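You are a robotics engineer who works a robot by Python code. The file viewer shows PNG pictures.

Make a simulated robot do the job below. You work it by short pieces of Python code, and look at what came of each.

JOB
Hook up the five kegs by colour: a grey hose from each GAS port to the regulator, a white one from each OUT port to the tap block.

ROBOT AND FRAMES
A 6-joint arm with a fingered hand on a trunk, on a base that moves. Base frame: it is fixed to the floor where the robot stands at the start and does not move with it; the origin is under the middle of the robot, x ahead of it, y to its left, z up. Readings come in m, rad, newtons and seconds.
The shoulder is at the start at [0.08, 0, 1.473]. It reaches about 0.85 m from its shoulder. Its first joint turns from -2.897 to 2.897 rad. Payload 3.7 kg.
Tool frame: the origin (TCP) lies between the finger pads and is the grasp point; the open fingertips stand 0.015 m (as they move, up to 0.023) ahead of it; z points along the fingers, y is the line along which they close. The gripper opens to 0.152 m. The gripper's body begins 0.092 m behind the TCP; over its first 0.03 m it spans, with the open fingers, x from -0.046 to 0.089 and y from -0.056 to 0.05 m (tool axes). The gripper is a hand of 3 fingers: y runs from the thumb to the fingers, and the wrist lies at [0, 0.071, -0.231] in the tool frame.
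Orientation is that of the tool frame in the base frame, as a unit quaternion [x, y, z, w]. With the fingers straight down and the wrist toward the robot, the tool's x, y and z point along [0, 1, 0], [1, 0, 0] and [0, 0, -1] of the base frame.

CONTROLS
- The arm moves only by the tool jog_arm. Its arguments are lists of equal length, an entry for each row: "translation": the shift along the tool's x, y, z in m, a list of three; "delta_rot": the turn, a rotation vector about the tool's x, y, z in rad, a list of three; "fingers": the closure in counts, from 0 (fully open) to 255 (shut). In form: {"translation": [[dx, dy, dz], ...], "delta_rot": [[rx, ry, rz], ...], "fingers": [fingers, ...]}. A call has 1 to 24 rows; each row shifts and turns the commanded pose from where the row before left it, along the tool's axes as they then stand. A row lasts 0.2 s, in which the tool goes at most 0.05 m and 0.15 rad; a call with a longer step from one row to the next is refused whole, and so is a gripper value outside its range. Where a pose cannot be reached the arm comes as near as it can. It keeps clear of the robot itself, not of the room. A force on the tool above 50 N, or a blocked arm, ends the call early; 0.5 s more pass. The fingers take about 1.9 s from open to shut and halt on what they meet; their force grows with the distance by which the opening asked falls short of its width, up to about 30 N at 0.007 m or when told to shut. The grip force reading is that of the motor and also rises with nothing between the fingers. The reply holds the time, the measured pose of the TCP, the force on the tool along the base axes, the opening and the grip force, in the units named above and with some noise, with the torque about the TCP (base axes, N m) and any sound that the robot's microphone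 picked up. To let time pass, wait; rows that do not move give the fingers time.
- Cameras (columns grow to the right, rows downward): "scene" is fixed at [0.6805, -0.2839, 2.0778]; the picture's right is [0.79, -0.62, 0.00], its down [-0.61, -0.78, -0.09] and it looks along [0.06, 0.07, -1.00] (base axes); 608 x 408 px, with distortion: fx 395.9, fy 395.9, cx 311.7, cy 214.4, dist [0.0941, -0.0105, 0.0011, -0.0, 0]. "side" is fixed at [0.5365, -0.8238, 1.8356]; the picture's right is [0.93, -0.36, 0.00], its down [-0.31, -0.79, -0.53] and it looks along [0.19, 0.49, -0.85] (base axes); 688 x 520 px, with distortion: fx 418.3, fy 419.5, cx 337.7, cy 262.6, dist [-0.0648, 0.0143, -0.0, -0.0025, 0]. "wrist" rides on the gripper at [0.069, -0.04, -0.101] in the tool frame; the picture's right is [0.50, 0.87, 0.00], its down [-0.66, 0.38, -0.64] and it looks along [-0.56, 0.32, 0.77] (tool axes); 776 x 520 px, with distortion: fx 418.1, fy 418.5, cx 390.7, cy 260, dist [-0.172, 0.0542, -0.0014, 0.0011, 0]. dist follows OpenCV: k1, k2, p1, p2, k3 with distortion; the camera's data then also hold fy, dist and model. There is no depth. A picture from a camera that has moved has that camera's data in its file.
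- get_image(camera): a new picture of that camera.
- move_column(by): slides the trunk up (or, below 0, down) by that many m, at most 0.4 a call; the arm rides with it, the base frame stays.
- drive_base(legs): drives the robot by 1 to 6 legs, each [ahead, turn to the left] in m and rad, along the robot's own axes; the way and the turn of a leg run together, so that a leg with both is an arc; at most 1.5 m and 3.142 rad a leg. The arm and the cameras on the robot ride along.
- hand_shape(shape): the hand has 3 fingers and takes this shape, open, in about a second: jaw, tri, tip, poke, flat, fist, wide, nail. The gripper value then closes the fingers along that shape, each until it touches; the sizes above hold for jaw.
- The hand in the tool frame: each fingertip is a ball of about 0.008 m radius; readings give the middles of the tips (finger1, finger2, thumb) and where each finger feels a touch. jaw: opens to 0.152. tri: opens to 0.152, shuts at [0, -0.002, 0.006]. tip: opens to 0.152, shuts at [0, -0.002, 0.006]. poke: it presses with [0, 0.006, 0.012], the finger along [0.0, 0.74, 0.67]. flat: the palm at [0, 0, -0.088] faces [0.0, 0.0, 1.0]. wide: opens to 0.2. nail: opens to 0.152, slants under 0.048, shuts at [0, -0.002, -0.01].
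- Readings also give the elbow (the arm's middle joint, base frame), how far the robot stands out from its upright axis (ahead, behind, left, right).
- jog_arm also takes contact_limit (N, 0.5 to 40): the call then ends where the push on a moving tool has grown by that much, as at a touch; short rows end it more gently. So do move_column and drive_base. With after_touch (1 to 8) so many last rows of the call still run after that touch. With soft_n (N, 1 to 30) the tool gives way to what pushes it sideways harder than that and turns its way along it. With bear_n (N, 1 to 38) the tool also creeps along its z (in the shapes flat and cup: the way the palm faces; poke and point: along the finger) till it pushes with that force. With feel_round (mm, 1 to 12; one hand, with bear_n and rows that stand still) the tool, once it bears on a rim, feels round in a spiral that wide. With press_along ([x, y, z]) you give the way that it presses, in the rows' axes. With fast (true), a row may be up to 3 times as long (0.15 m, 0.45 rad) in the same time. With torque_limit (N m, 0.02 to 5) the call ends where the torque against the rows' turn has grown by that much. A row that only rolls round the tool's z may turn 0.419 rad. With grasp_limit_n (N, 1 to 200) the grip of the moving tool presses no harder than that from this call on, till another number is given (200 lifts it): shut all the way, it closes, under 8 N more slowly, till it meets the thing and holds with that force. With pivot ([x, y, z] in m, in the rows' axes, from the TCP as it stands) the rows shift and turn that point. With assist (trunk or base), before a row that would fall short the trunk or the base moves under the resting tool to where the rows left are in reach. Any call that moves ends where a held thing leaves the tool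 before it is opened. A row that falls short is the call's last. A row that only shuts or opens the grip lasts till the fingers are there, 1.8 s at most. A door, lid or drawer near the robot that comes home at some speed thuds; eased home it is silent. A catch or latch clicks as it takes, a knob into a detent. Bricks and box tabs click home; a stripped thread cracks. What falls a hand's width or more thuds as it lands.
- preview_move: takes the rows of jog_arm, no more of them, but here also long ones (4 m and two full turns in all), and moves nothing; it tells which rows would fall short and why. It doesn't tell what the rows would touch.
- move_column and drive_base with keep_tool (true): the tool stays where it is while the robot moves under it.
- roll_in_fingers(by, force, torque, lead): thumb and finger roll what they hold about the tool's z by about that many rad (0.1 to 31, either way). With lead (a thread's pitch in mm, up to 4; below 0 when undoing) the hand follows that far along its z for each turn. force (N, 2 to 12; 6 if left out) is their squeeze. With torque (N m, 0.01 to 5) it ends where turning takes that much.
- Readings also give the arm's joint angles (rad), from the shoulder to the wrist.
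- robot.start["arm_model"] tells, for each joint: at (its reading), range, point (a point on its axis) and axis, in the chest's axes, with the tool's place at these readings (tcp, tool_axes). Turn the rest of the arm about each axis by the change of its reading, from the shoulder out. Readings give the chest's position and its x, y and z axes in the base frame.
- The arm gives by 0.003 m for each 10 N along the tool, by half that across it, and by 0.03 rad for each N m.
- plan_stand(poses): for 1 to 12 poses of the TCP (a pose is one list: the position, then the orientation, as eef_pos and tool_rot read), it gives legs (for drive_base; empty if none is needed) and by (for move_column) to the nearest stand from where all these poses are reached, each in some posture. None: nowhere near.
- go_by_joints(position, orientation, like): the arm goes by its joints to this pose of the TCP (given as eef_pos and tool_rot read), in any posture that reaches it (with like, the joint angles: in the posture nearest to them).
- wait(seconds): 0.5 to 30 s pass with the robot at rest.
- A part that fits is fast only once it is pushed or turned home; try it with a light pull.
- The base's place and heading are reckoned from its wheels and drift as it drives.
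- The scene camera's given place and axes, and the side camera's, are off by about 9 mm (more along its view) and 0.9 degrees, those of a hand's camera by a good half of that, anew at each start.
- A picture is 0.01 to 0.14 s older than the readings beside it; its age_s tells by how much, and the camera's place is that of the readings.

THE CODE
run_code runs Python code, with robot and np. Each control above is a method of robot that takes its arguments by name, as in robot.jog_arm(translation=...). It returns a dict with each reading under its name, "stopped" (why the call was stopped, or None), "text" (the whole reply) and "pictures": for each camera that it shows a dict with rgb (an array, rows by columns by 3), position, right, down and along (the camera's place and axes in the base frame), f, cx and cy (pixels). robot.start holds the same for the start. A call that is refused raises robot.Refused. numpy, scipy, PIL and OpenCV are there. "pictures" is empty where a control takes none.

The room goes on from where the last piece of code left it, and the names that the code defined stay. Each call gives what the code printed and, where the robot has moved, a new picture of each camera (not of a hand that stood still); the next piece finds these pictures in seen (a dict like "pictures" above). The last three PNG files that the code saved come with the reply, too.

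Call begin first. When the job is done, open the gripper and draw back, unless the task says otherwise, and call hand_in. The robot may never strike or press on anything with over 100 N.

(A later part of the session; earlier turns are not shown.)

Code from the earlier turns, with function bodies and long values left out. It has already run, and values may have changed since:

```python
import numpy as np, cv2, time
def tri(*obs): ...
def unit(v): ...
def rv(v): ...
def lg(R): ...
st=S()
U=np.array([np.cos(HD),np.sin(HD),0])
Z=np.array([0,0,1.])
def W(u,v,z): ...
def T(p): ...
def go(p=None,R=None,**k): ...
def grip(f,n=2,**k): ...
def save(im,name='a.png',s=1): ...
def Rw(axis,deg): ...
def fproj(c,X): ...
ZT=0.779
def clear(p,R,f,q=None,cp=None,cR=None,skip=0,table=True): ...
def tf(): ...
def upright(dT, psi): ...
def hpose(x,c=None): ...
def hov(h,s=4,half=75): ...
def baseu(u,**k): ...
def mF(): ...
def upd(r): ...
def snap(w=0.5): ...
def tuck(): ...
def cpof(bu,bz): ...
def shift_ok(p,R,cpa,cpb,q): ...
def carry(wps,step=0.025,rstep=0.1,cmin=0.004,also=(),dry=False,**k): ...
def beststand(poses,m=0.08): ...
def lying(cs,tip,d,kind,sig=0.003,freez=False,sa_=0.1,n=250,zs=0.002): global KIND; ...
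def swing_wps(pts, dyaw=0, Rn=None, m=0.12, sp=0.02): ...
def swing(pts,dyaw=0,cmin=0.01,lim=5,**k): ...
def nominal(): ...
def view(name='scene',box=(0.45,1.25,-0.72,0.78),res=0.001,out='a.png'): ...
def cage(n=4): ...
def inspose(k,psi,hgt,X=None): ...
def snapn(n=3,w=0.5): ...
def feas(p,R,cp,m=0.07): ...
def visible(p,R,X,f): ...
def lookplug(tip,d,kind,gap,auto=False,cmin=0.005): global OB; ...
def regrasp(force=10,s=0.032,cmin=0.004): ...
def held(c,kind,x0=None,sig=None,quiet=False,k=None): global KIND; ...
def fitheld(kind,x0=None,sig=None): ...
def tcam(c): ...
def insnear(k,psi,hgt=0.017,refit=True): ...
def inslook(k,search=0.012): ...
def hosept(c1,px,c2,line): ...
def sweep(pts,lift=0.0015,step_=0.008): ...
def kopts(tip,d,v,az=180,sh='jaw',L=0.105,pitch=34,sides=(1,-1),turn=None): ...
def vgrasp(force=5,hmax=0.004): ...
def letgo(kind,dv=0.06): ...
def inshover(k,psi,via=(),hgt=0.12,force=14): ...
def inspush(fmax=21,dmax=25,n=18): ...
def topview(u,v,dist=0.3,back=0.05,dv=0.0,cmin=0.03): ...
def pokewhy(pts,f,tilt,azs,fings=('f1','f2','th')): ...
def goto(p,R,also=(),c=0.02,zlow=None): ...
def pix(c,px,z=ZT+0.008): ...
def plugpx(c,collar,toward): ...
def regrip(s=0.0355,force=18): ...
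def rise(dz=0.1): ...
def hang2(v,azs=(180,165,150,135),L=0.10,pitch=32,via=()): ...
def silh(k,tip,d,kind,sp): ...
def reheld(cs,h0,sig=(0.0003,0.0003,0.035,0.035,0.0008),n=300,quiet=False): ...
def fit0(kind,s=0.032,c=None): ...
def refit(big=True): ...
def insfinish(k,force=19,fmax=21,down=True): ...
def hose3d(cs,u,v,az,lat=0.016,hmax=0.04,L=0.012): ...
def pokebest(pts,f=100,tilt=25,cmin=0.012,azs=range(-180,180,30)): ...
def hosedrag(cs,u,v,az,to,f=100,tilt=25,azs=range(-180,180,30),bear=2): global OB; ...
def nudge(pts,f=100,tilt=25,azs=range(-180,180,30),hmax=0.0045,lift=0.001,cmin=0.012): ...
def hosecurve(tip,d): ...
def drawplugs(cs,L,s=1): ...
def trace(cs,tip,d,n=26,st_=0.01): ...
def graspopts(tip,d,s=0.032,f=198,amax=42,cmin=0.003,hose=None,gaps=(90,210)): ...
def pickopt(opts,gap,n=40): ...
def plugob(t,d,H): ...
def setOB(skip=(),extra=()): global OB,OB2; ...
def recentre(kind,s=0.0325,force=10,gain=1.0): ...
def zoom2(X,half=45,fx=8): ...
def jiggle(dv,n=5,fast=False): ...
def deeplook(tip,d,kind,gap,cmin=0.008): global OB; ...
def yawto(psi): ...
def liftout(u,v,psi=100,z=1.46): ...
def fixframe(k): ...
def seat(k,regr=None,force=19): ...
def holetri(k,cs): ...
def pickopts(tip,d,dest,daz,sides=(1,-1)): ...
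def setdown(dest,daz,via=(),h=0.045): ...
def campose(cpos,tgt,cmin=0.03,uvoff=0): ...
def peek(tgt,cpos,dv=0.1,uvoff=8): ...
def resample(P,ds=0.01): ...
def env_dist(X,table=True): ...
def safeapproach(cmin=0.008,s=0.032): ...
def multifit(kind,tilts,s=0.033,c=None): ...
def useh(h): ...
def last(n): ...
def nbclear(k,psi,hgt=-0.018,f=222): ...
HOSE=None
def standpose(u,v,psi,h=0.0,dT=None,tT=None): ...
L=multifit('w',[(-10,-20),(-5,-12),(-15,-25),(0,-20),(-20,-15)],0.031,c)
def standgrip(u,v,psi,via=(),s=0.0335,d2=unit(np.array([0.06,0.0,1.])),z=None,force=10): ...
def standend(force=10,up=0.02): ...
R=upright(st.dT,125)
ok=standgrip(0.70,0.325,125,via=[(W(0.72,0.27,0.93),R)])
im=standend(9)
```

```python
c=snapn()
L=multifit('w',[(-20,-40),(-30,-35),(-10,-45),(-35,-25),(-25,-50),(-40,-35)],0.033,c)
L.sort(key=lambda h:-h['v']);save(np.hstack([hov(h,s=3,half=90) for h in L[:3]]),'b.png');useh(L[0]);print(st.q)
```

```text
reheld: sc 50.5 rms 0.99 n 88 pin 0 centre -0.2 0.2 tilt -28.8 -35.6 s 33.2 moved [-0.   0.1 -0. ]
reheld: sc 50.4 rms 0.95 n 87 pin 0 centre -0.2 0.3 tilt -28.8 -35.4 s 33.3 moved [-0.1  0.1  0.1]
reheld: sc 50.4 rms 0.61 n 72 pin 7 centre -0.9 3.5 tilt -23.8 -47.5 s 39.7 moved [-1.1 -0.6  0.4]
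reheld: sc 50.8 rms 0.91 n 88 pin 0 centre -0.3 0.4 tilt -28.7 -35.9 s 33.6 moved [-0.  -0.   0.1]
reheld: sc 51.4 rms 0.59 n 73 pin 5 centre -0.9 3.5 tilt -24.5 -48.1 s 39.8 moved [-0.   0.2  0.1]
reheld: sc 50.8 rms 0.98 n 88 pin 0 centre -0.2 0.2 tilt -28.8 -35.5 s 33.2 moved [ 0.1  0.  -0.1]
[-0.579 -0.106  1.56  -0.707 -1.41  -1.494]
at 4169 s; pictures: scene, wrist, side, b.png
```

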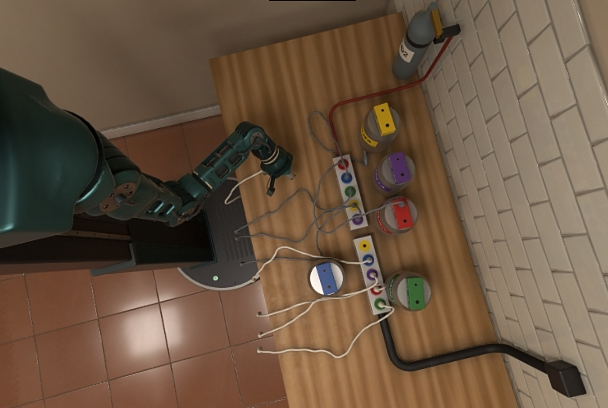

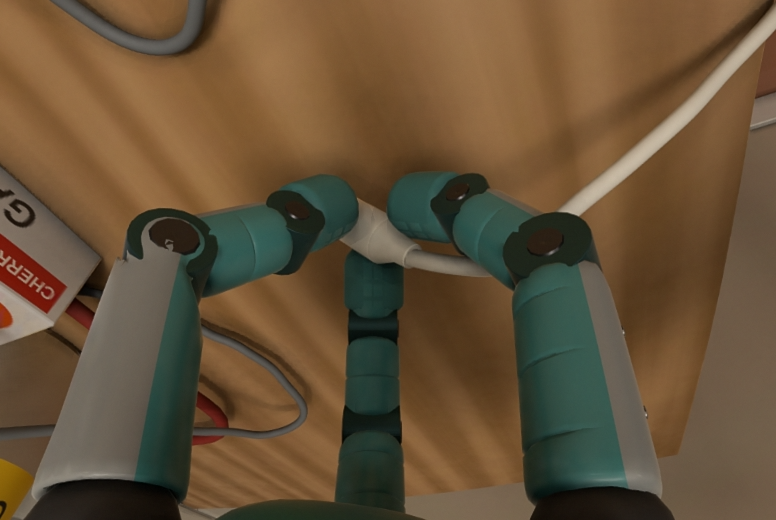

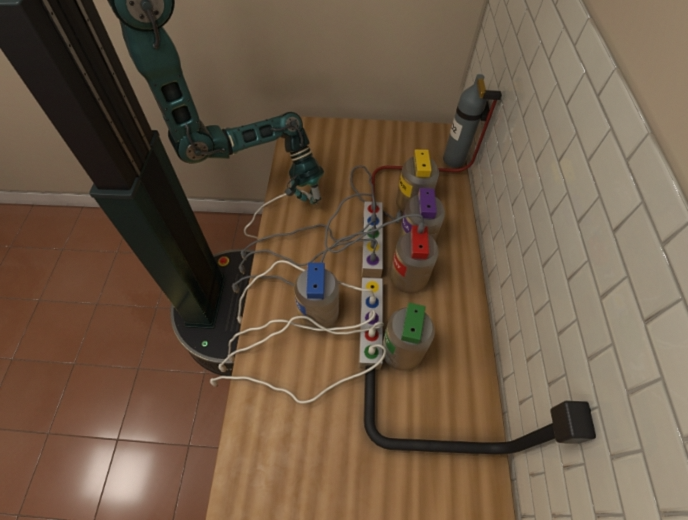

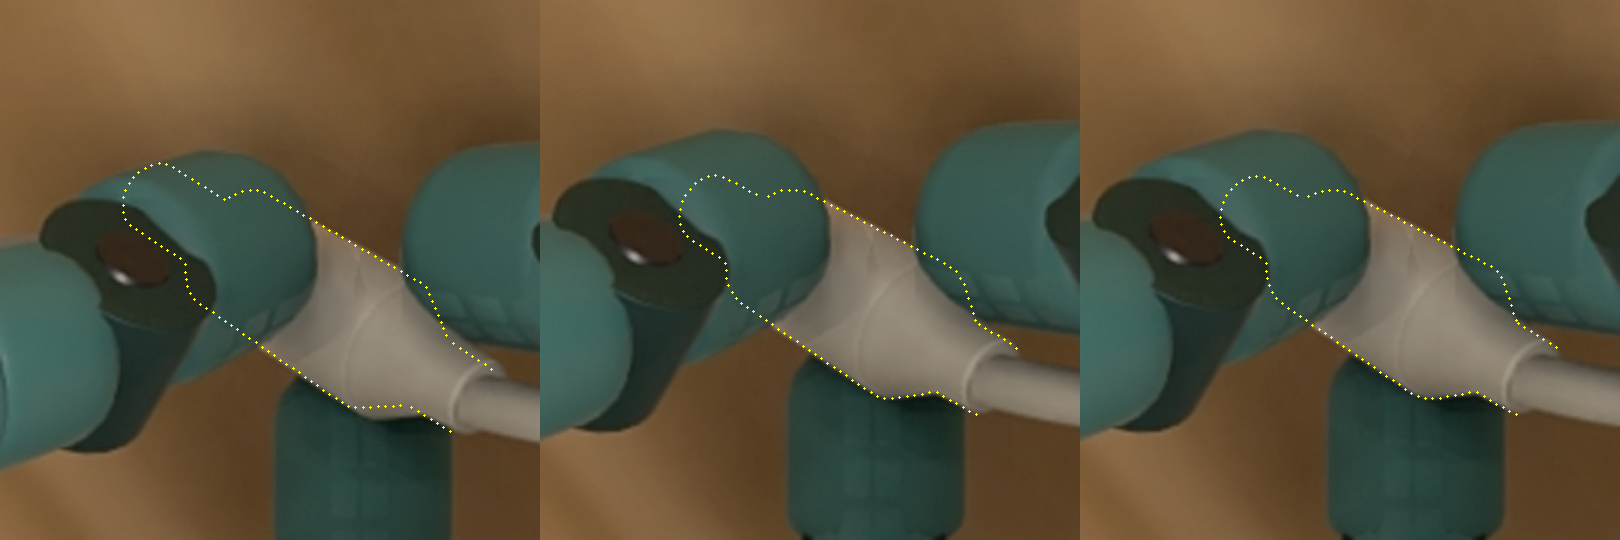

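```python
useh(L[1]);R=st.R.copy();R2=Rw(Z,15)@R
ok=carry([(W(0.74,0.42,0.84),R),(W(0.79,0.54,0.84),R2),(W(0.86,0.585,0.835),R2)],step=0.015);print(ok,T(st.p),T(st.cp));tf();snap()
view('side',(0.3,1.25,-0.5,0.78))
```

```text
stand -> [0.355 0.239 1.37 ]
  stand -> [0.398 0.237 1.37 ]
True [0.8608 0.5833 0.8343] [0.3984 0.2369 1.3697]
  f 255 r [14.9 15.6 12.6] z [8.1 6.5 5.7] open 0.0137 gf 6.8 touch [[0.0071, 0.0054, 0.0057], [-0.0095, 0.004, 0.0077], [-0.0021, -0.0077, 0.0076]] F [-1.6  0.3 -1.2]
at 4181 s; pictures: scene, wrist, side, a.png
```

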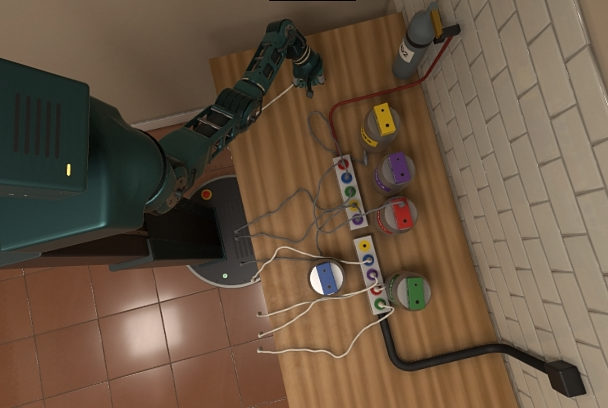

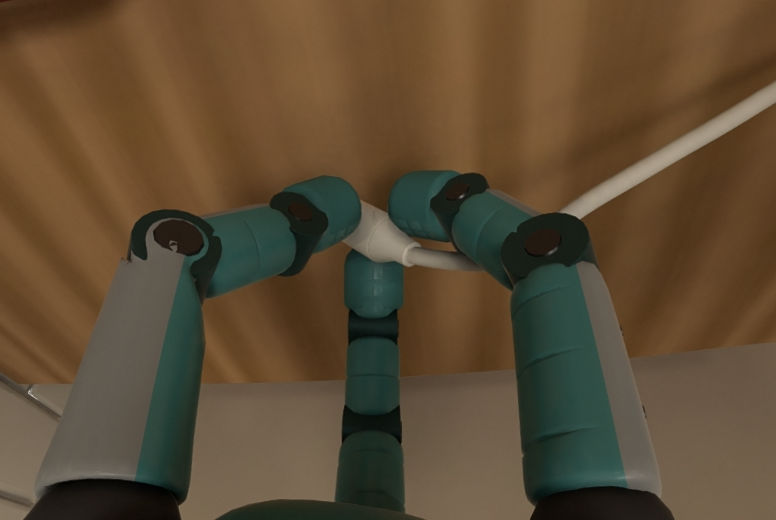

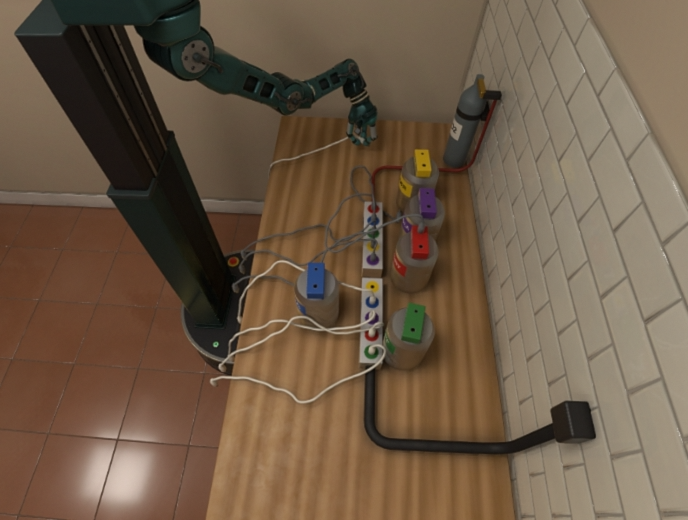

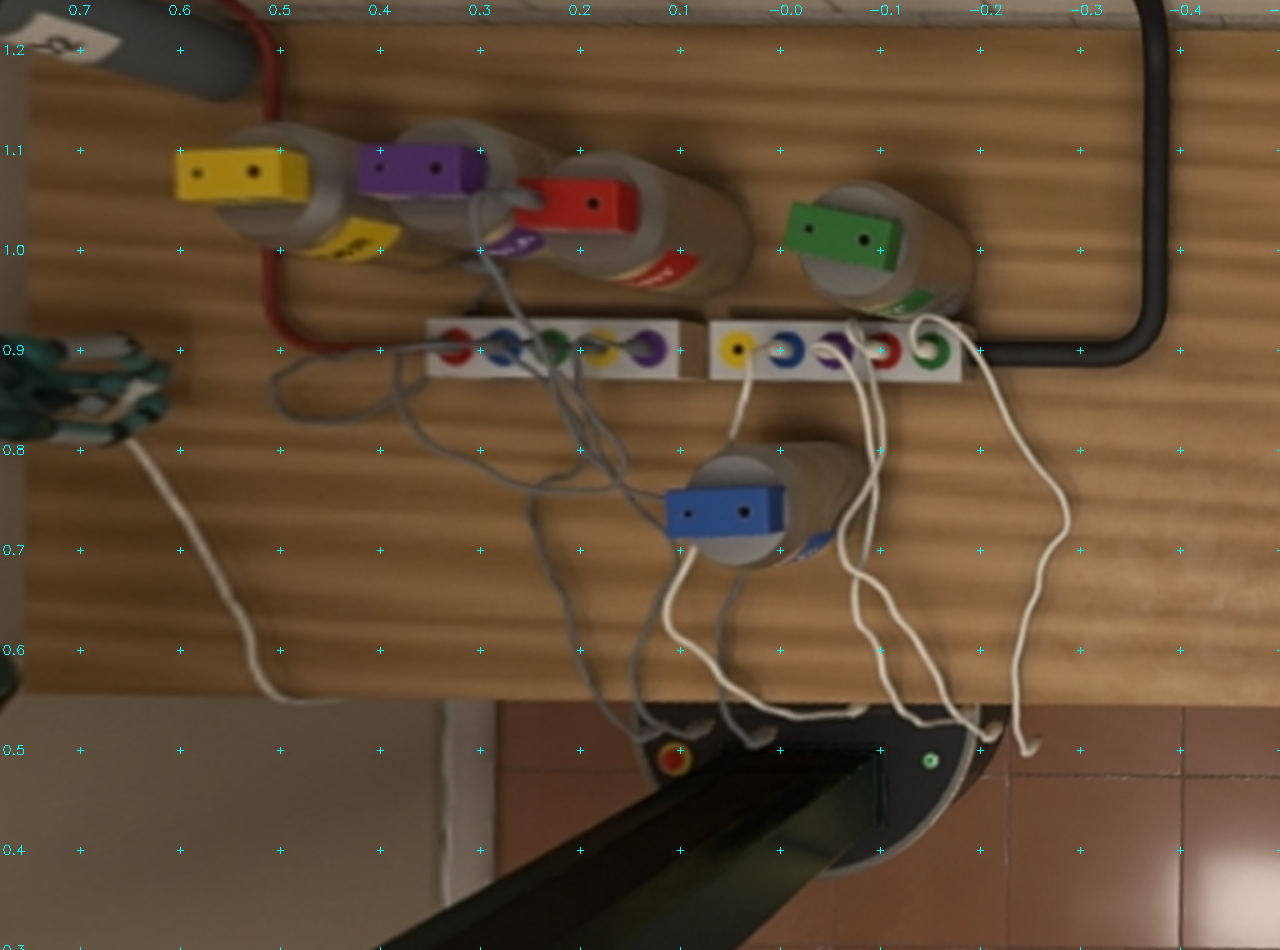

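```python
R3=None
for yaw in (0,15,-15,30,-30):
    Rt=Rw(Z,yaw)@st.R;p=W(1.025,0.63,0.825);b=beststand([(p,Rt),(p-0.015*Z,Rt)],0.07);cl=clear(p,Rt,180,table=False)
    print(yaw,None if b is None else (round(b[0],2),T(b[1]).round(2)),cl[:2])
    if b is not None and cl[0]>0.02 and R3 is None: R3=Rt
if R3 is not None:
    ok=carry([(W(0.94,0.61,0.83),R3),(W(1.025,0.63,0.825),R3)],step=0.012);print(ok,T(st.p),T(st.cp));tf();snap()
view('side',(0.3,1.25,-0.5,0.78))
```

```text
0 None (np.float64(0.06750014109090624), 'co2')
15 (np.float64(-0.03), array([0.5 , 0.24, 1.27])) (np.float64(0.06073006125160878), 'co2')
-15 None (np.float64(0.07817216573279398), 'co2')
30 (np.float64(0.12), array([0.5 , 0.24, 1.27])) (np.float64(0.05900310578304775), 'co2')
-30 None (np.float64(0.08428251931391038), 'co2')
  stand -> [0.497 0.237 1.322]
  stand -> [0.497 0.237 1.27 ]
True [1.0253 0.6301 0.8233] [0.4969 0.2369 1.2696]
  f 255 r [14.2 15.6 12.6] z [6.2 6.5 5.7] open 0.0136 gf 6.9 touch [[0.0068, 0.0059, 0.0046], [-0.0095, 0.0048, 0.0061], [-0.0021, -0.0076, 0.0081]] F [-1.   0.2 -0.5]
at 4197 s; pictures: scene, wrist, side, a.png
```

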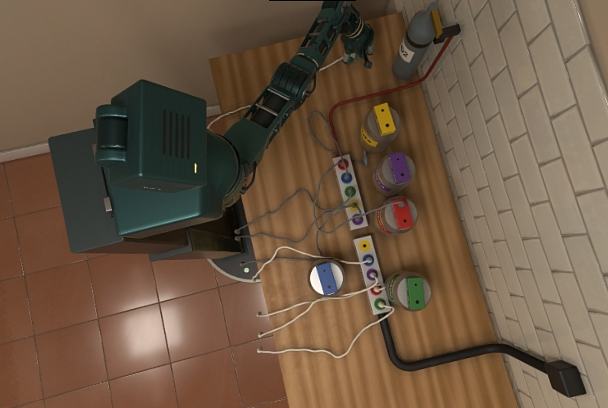

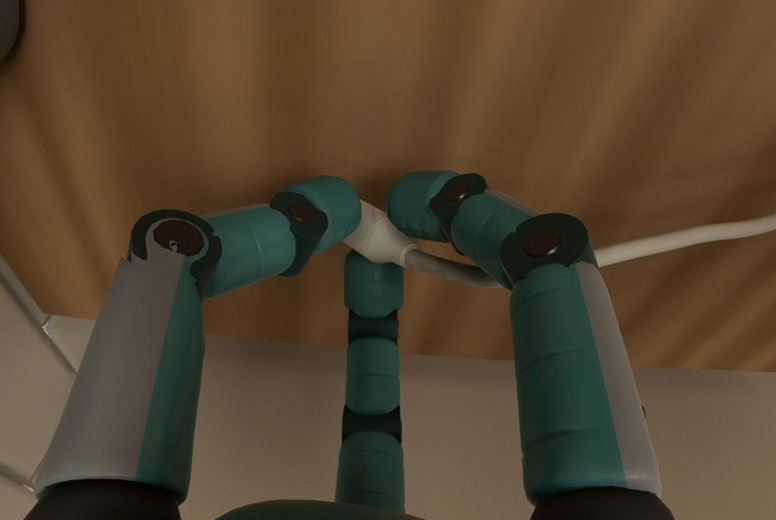

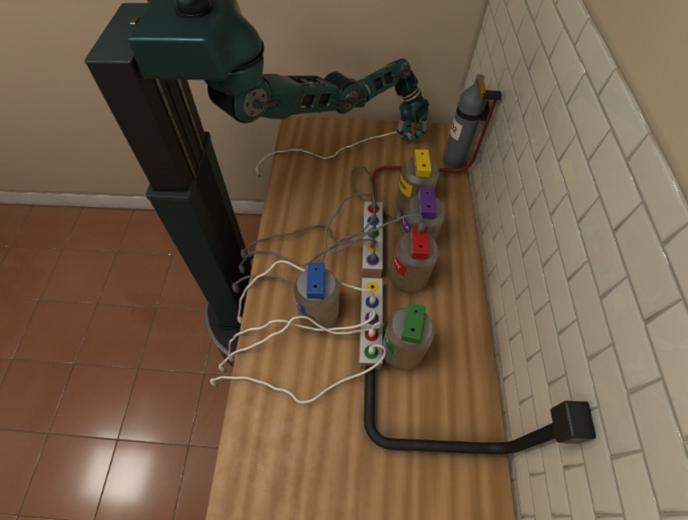

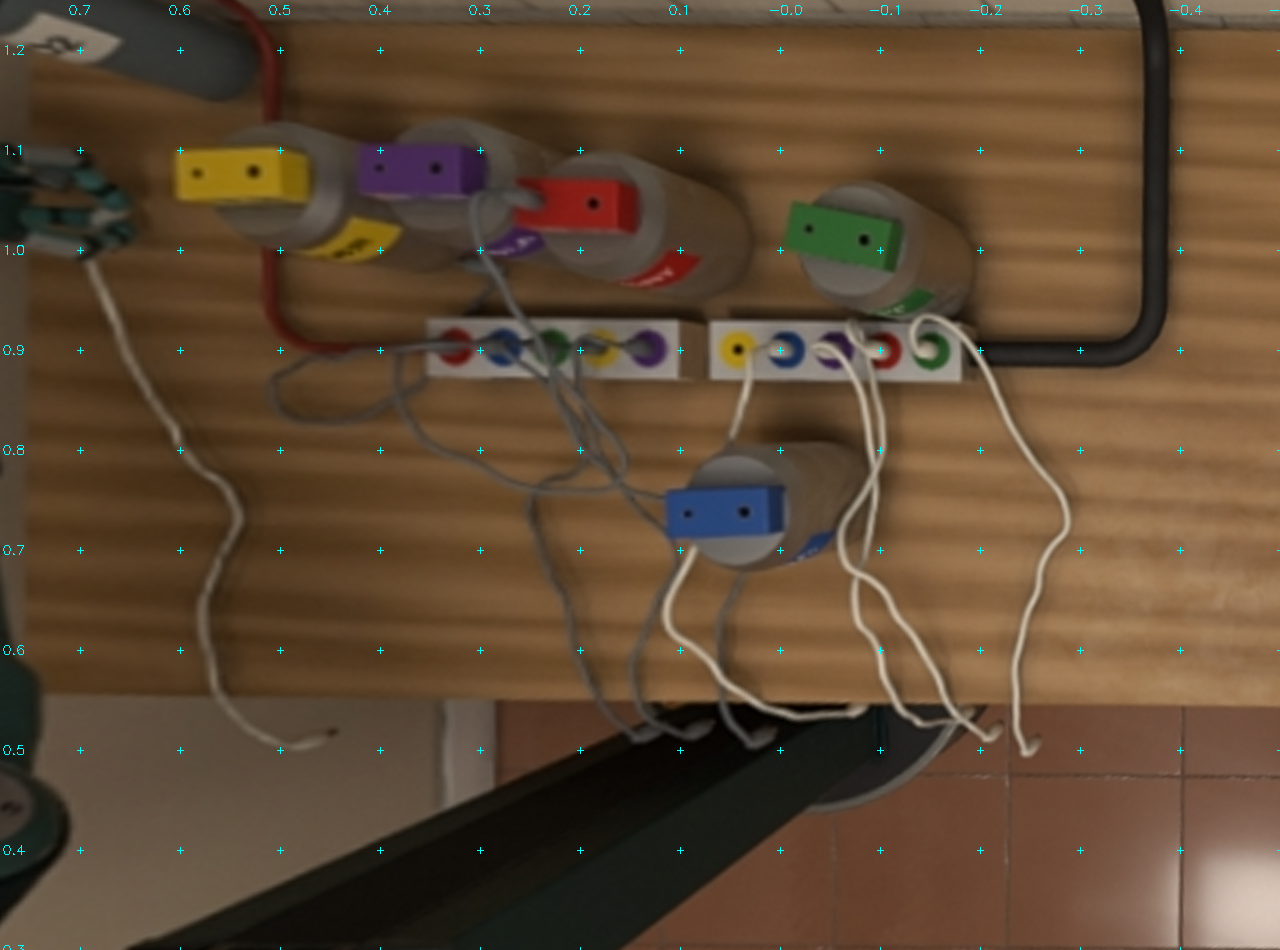

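```python
dz=max(t for t in (0.0,0.004,0.008,0.012,0.016) if feas(st.p-t*Z,st.R,st.cp,0.0) is not None or t==0);print(dz)
r=upd(robot.move_column(by=-0.016,contact_limit=2));print(T(st.p))
grip(170,3,grasp_limit_n=200)
upd(robot.move_column(by=0.06));snap();upd(robot.move_column(by=float(1.473-st.cp[2])));snap(1.0)
view('side',(0.3,1.25,-0.5,0.78))
```

```text
0.012
STOPPED: the force on the tool changed by as much as was asked; the commanded pose i
[1.025  0.6302 0.8127]
at 4206 s; pictures: scene, wrist, side, a.png
```

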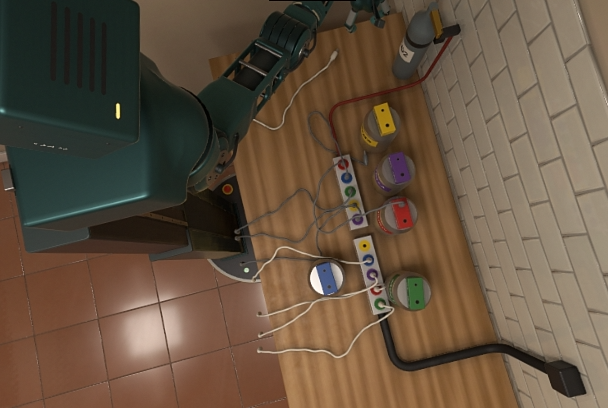

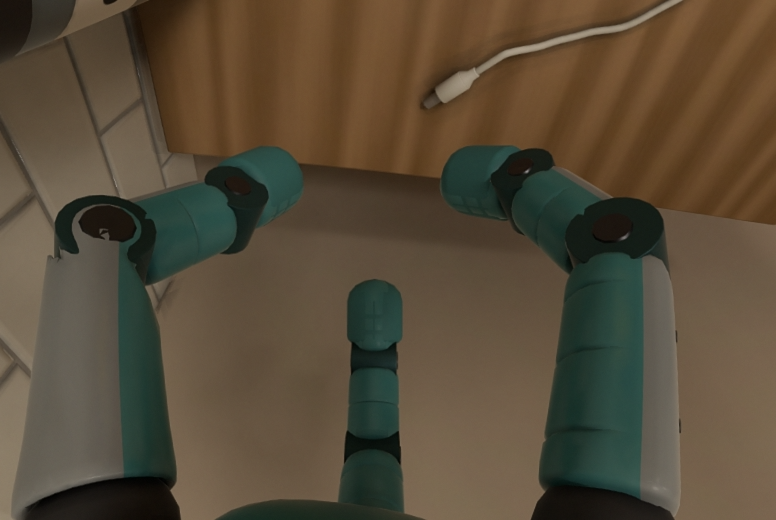

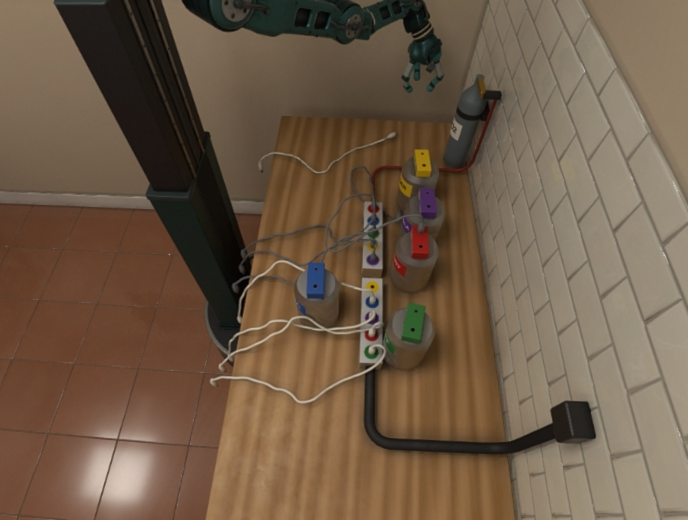

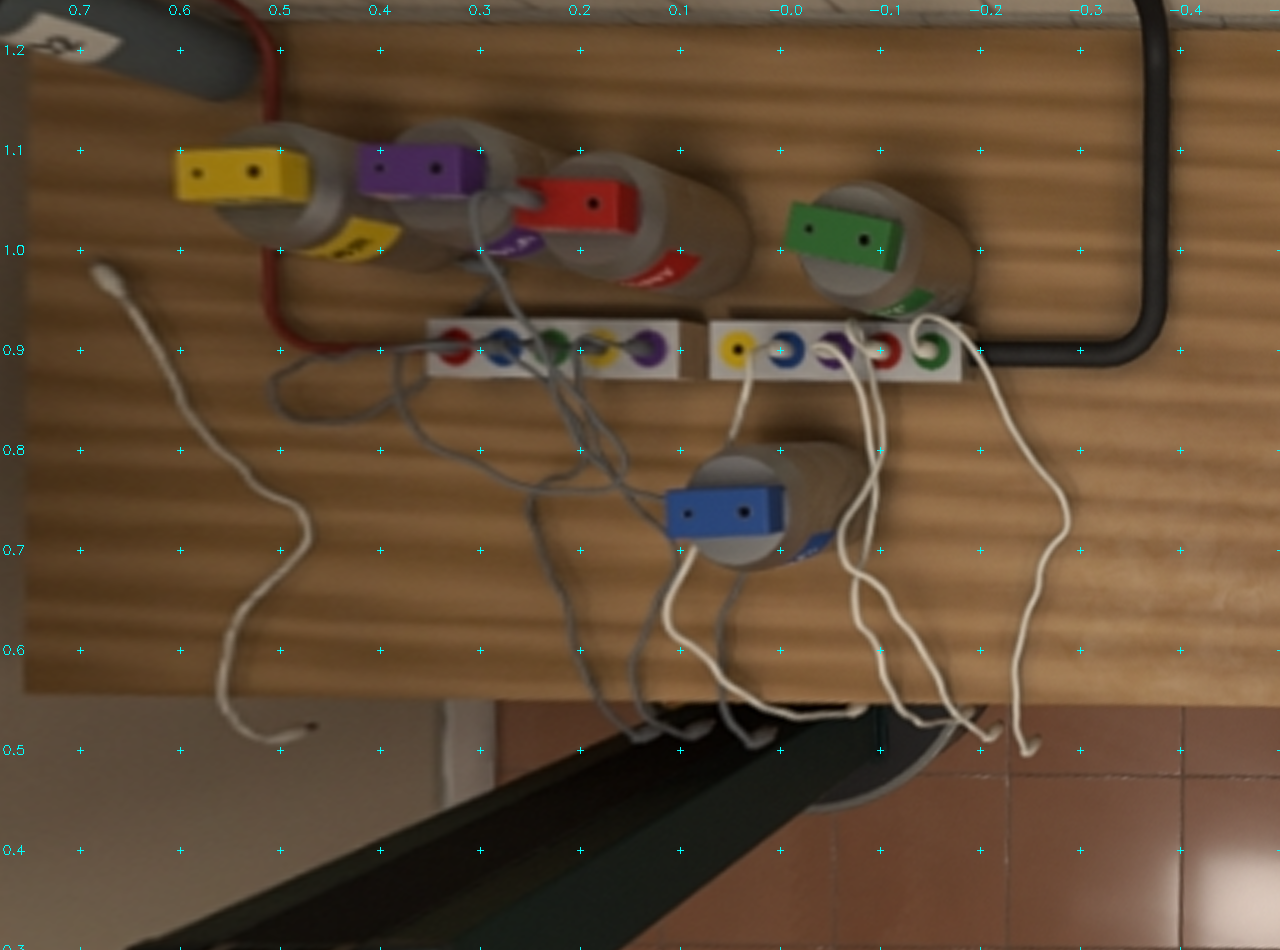

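```python
grip(0,3);tuck();baseu(0.12)
ims=list(peek(W(0.52,0.55,0.70),W(0.33,0.50,0.84)))
save(np.hstack([c['rgb'] for c in ims]),'a.png');print([T(c['position']).round(3) for c in ims],T(st.cp))
```

```text
stand -> [0.124 0.241 1.423]
[array([0.331, 0.501, 0.84 ]), array([0.329, 0.601, 0.839])] [0.1239 0.2406 1.4233]
at 4226 s; pictures: scene, wrist, side, a.png
```

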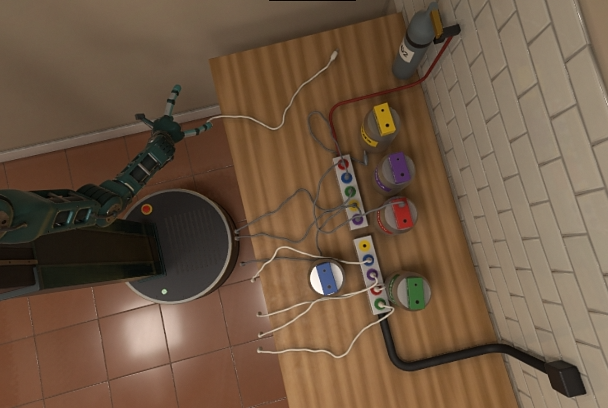

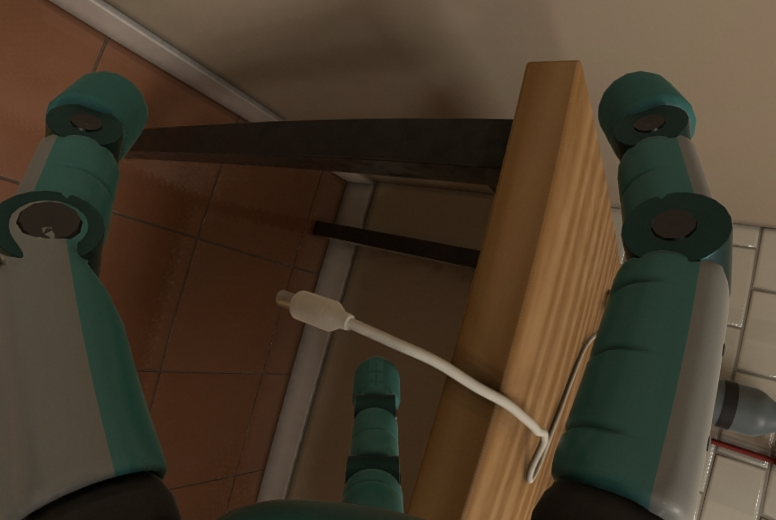

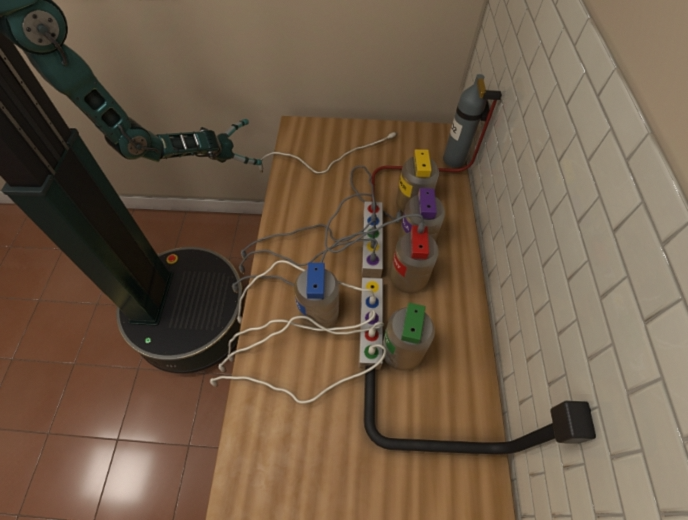

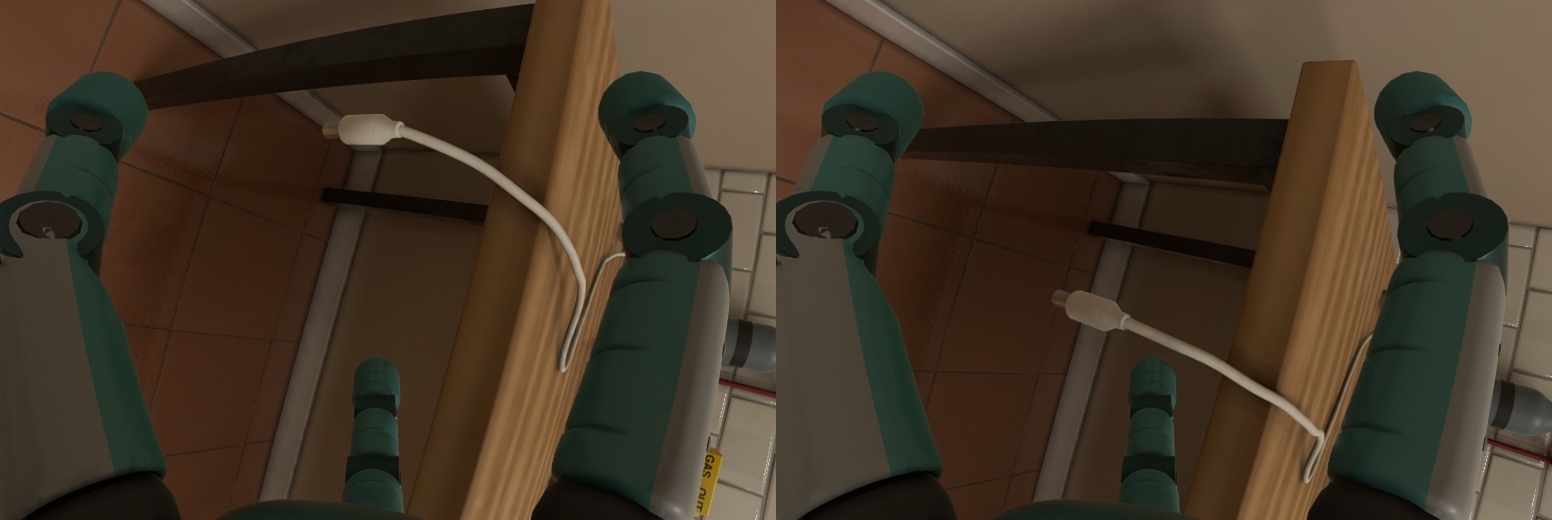

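```python
def hangfit(ims,t1,r1,t2,r2,kind,tr=True):
    global HOSE
    Xt=tri((ims[0],t1),(ims[1],t2));Xr=tri((ims[0],r1),(ims[1],r2));print('tri',T(Xt[0]).round(3),'%.4f %.4f'%(Xt[1],Xr[1]),'len %.3f'%np.linalg.norm(Xt[0]-Xr[0]))
    t,d=lying(ims,Xt[0],unit(Xt[0]-Xr[0]),kind,sig=.003,freez=True,sa_=.1,zs=.003,n=400)
    HOSE=trace(ims,t,d) if tr else None
    out=[]
    for c in ims:
        im=c['rgb'].copy()
        for X in hosecurve(t,d): cv2.circle(im,tuple(int(x) for x in fproj(c,X)),2,(255,0,255),-1)
        for X in (t,t-0.052*d): cv2.circle(im,tuple(int(x) for x in fproj(c,X)),3,(255,255,0),1)
        out.append(im)
    save(np.hstack(out),'a.png');return t,d
import cv2
tH,dH=hangfit(ims,(323,131),(403,129),(277,297),(351,323),'w')
G=graspopts(tH,dH,cmin=.008)
for gap in (90,210): pickopt(G,gap)
```

```text
tri [0.494 0.579 0.662] 0.0005 0.0008 len 0.056
fit score 0.81 rms 0.19 n 177 tip [0.4935 0.5792 0.665 ] az -104.4 el -89.6 moved [-0.2  0.6  2.7]
gap 90 a 11 ro 0 gapaz -20 clr 11.6 other 50.0 stand [0.32 0.24 1.42] q [-1.25  0.36  0.63  0.58 -1.08  1.28]
gap 210 a 11 ro 0 gapaz -20 clr 11.6 other 50.0 stand [0.24 0.24 1.32] q [-1.31  0.57  0.61 -0.45 -1.87 -0.37]
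at 4226 s; pictures: a.png
```

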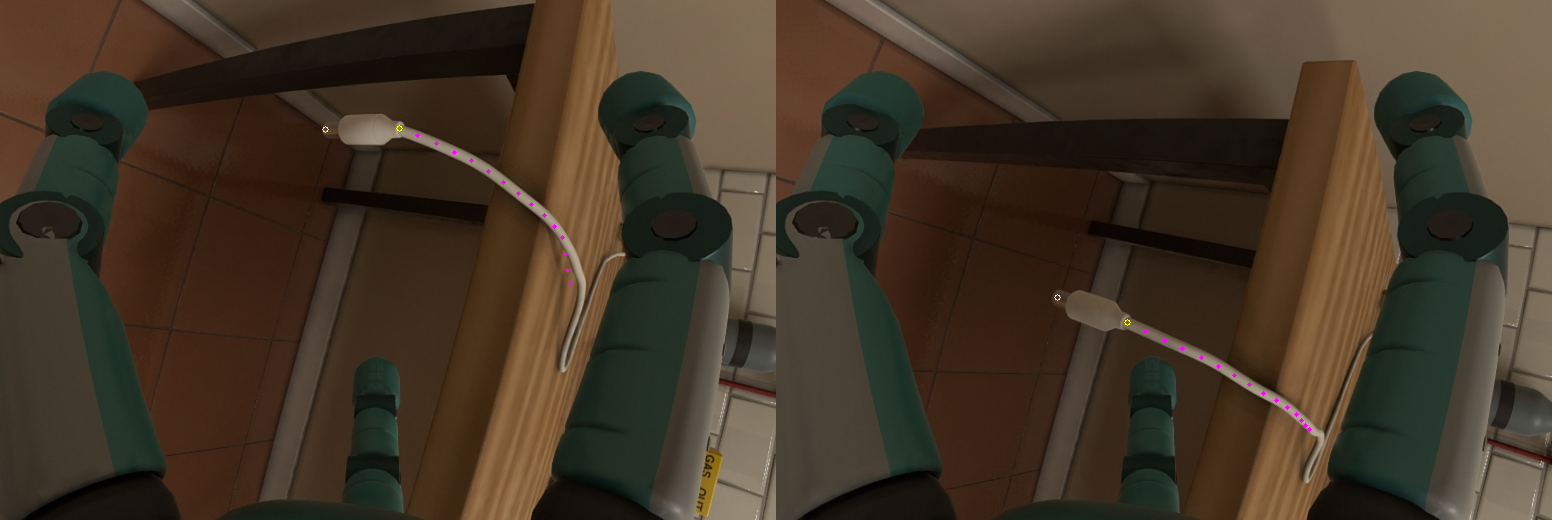

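```python
go(st.p-0.03*U,step=0.02) if feas(st.p-0.03*U,st.R,st.cp,0.03) is not None else None
rise(0.05)
im=lookplug(tH,dH,'w',90,cmin=.008);save(im,'b.png')
safeapproach()
ok=regrasp(9,s=.033,cmin=.008);print(ok)
if ok: fit0('w');save(hov(st.h),'a.png')
```

```text
gap 90 a 11 ro 0 gapaz -20 clr 11.6 other 50.0 stand [0.32 0.24 1.42] q [-1.25  0.36  0.64  0.58 -1.08  1.28]
  stand -> [0.318 0.239 1.421]
fit score 0.76 rms 0.18 n 229 tip [0.4912 0.5805 0.6645] az 133.8 el -89.8 moved [-2.2  1.3 -0.4]
direct clearance 20.2
a 9 ro 0 clr 12.4
  f 255 r [14.  15.4 12.8] z [5.8 5.6 5.8] open 0.0121 gf 4.5 touch [[0.0061, 0.0052, 0.0048], [-0.0083, 0.0039, 0.0058], [-0.0014, -0.0059, 0.0056]] F [-0.1  0.1  0.1]
cage centre [-0.1  1.8] R 7.9 gaps [132. 131.  97.] gf 9.0
True
reheld: sc 51.4 rms 0.63 n 99 pin 22 centre -1.1 1.5 tilt -3.4 -5.5 s 35.6 moved [ 0.  0. -0.]
at 4258 s; pictures: scene, wrist, side, b.png, a.png
```

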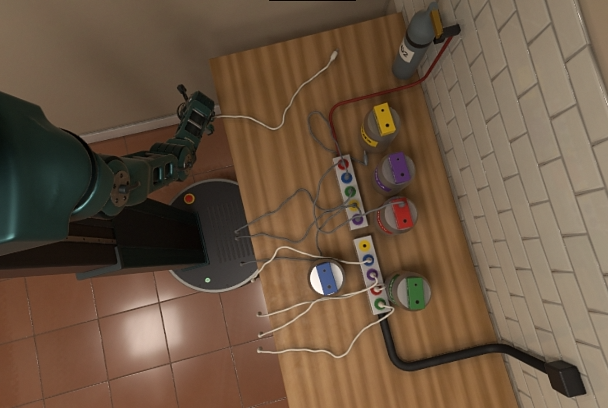

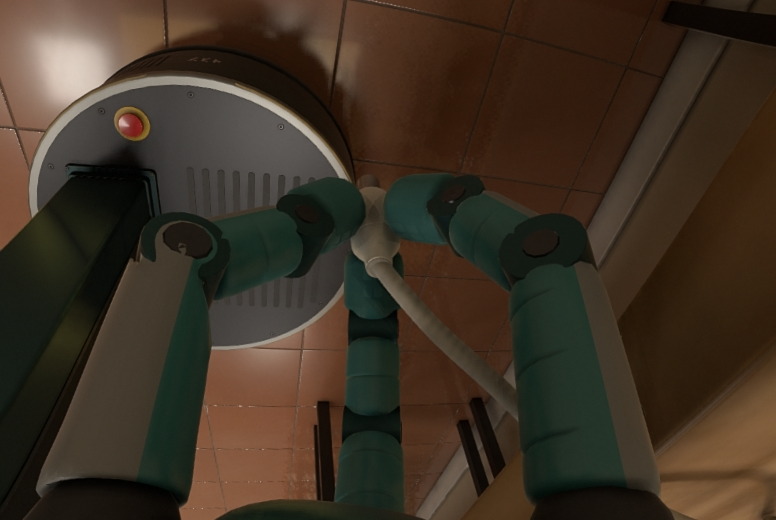

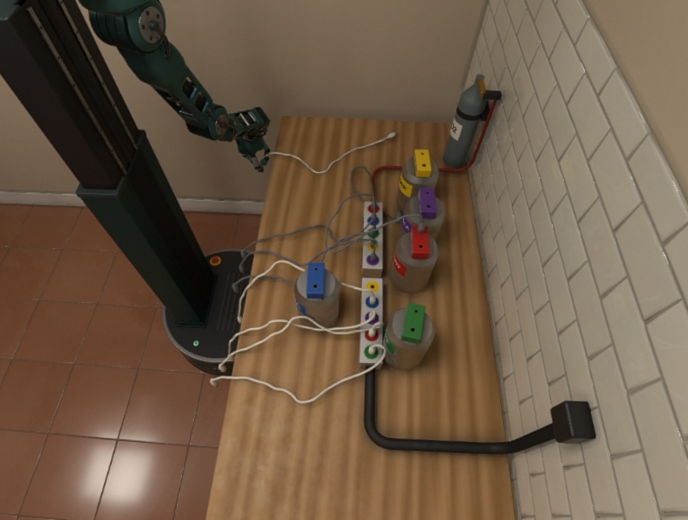

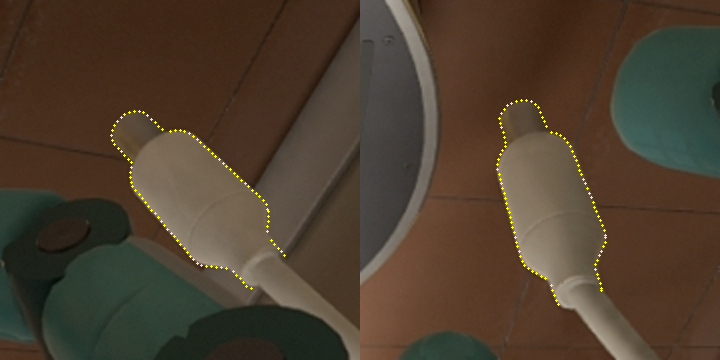

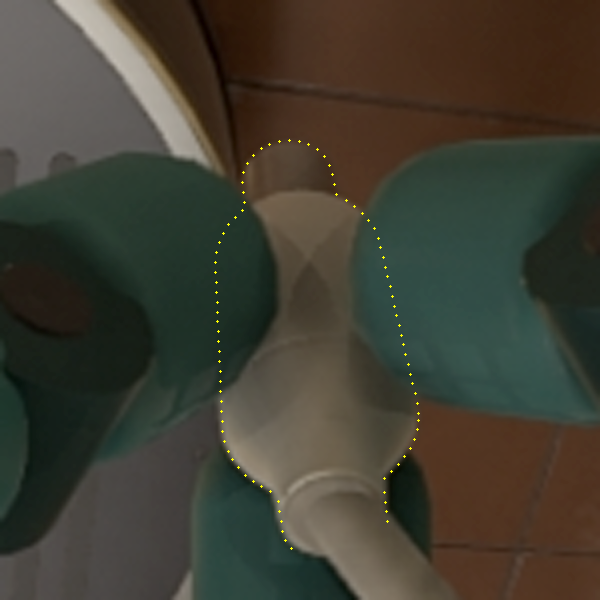

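```python
g=recentre('w',0.0322,force=9,gain=1.0);save(hov(st.h),'a.png');tf()
```

```text
cage centre [0.3 1. ] R 7.9 gaps [103. 141. 116.] gf 9.2
reheld: sc 55.3 rms 0.46 n 102 pin 26 centre 0.5 0.5 tilt -4.0 -3.0 s 32.9 moved [ 0.  0. -0.]
  f 255 r [13.9 13.9 13.6] z [5.  4.6 5. ] open 0.0137 gf 8.7 touch [[0.0072, 0.0036, 0.0048], [-0.007, 0.0038, 0.0054], [0.001, -0.0071, 0.006]] F [0.1 0.2 0.3]
at 4269 s; pictures: scene, wrist, side, a.png
```

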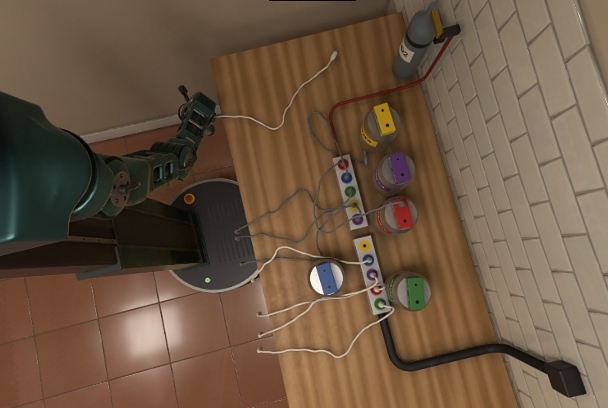

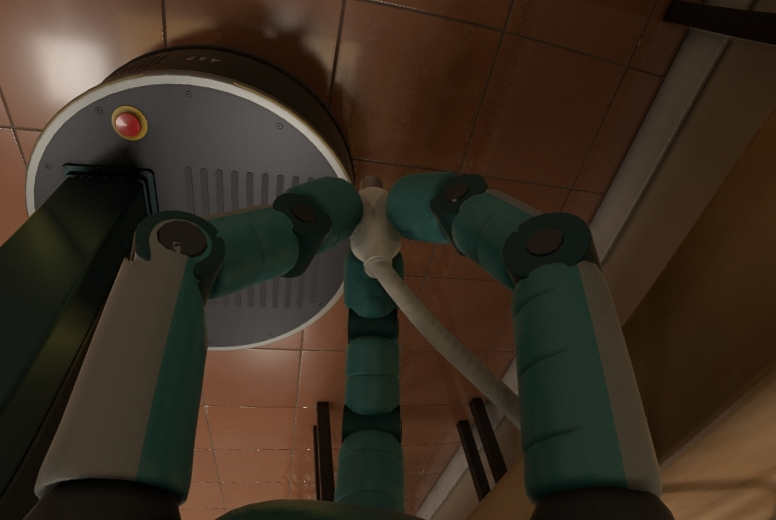

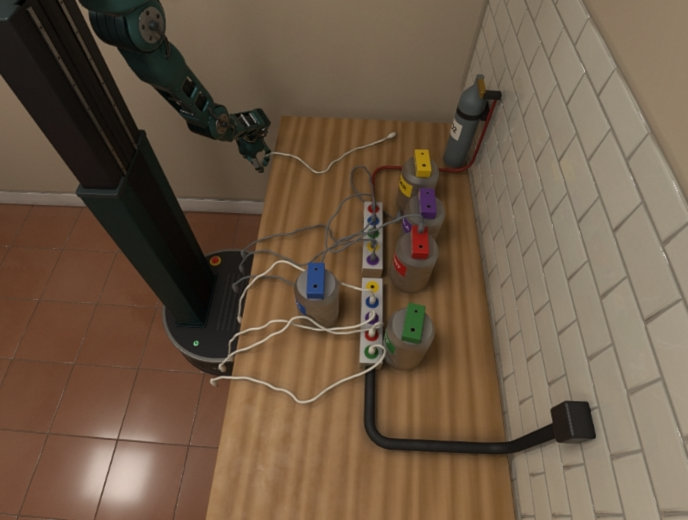

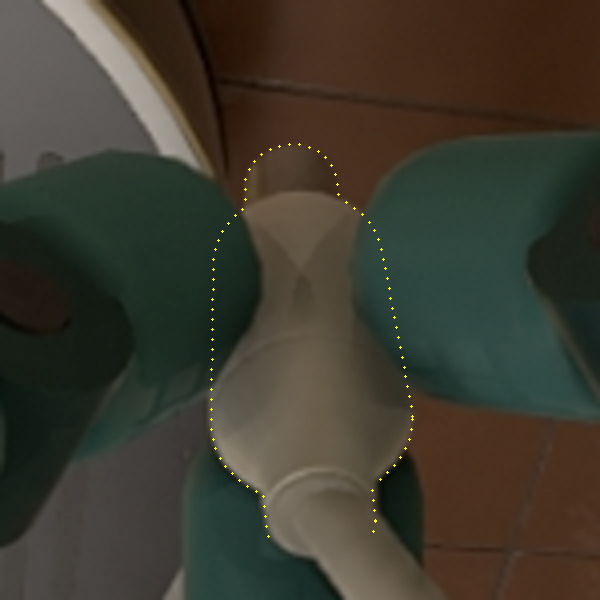

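```python
HOSE=None
def up_(psi): return upright(st.dT,psi)
p0=T(st.p);print(p0)
wp=[(W(0.475,0.58,0.78),st.R),(W(0.48,0.56,0.86),up_(-5)),(W(0.50,0.42,0.88),up_(40)),(W(0.54,0.28,0.90),up_(65)),(W(0.62,0.17,0.96),up_(90))]
try:
    print(carry(wp,step=0.025,dry=True))
    ok=carry(wp,step=0.025);print(ok);tf();snap();refit();save(hov(st.h),'b.png');view('side',(0.3,1.25,-0.5,0.78))
except Exception as e: print(e)
```

```text
[0.492  0.5785 0.7006]
carry out of reach at 14 of 28: [0.4975 0.4375 0.8775] [-0.9616 -0.0793  1.9058  0.385  -2.3907  0.5305]
at 4269 s; pictures: none, as the robot has not moved
```

```python
ok=carry(wp[:2],step=0.025);print(ok,T(st.cp),st.q)
nominal()
for bu in (-0.05,0.0,0.04,0.08):
    if shift_ok(st.p,st.R,st.cp,cpof(bu,st.cp[2]),st.q) is not None: baseu(bu,keep_tool=True);break
print(T(st.cp))
w,Rn_,tl=swing_wps([W(0.50,0.42,0.89),W(0.54,0.28,0.91),W(0.62,0.17,0.96)],dyaw=100);print(tl)
```

```text
True [0.3181 0.2389 1.4214] [-1.157  0.091  1.648  0.653 -1.852  1.358]
[0.0842 0.2427 1.4215]
[16. 20. 24. 28. 28. 32. 36. 36. 36. 36. 36. 36. 36. 36. 32. 28. 28. 24. 20. 16. 12.  8.  4.]
at 4277 s; pictures: scene, wrist, side
```

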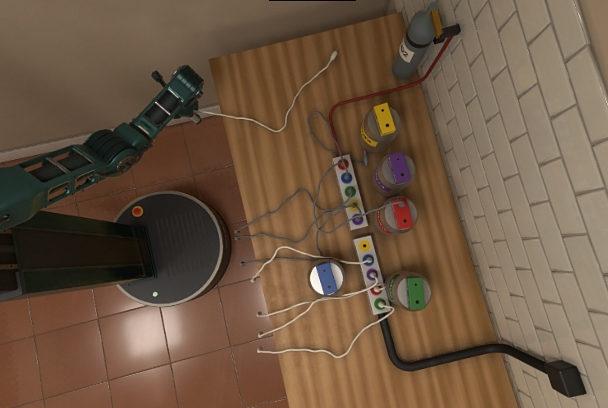

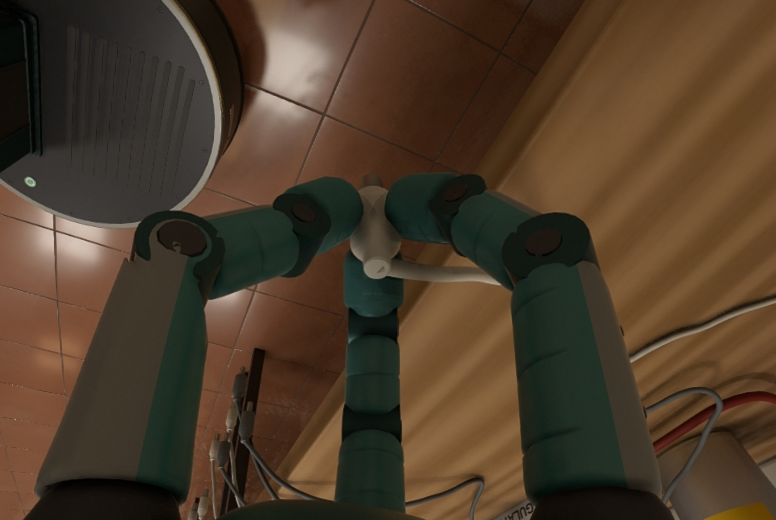

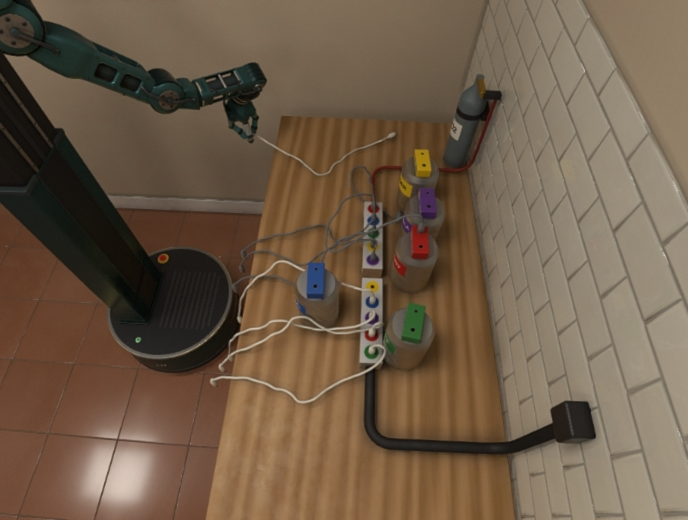

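```python
upd(robot.move_column(by=float(1.473-st.cp[2]),keep_tool=True));nominal()
swing([W(0.50,0.42,0.89),W(0.54,0.28,0.91),W(0.62,0.17,0.96)],dyaw=100,lim=4)
snap();tf();refit();save(hov(st.h),'b.png');view('side',(0.3,1.25,-0.5,0.78))
```

```text
swing end [0.618 0.171 0.959] tilt 0.0 q [ 0.02  0.52  1.2  -0.65 -1.68 -1.8 ] F [-1.1  0.2 -0.3]
  f 255 r [13.9 13.8 13.6] z [5.  5.9 5. ] open 0.0129 gf 9.3 touch [[0.0082, 0.004, 0.0044], [-0.0065, 0.0053, 0.0058], [0.0013, -0.0076, 0.0072]] F [ 0.4  0.  -0.3]
reheld: sc 57.0 rms 0.52 n 117 pin 27 centre 0.8 0.5 tilt -1.8 -2.9 s 33.4 moved [ 0.  0. -0.]
at 4297 s; pictures: scene, wrist, side, b.png, a.png
```

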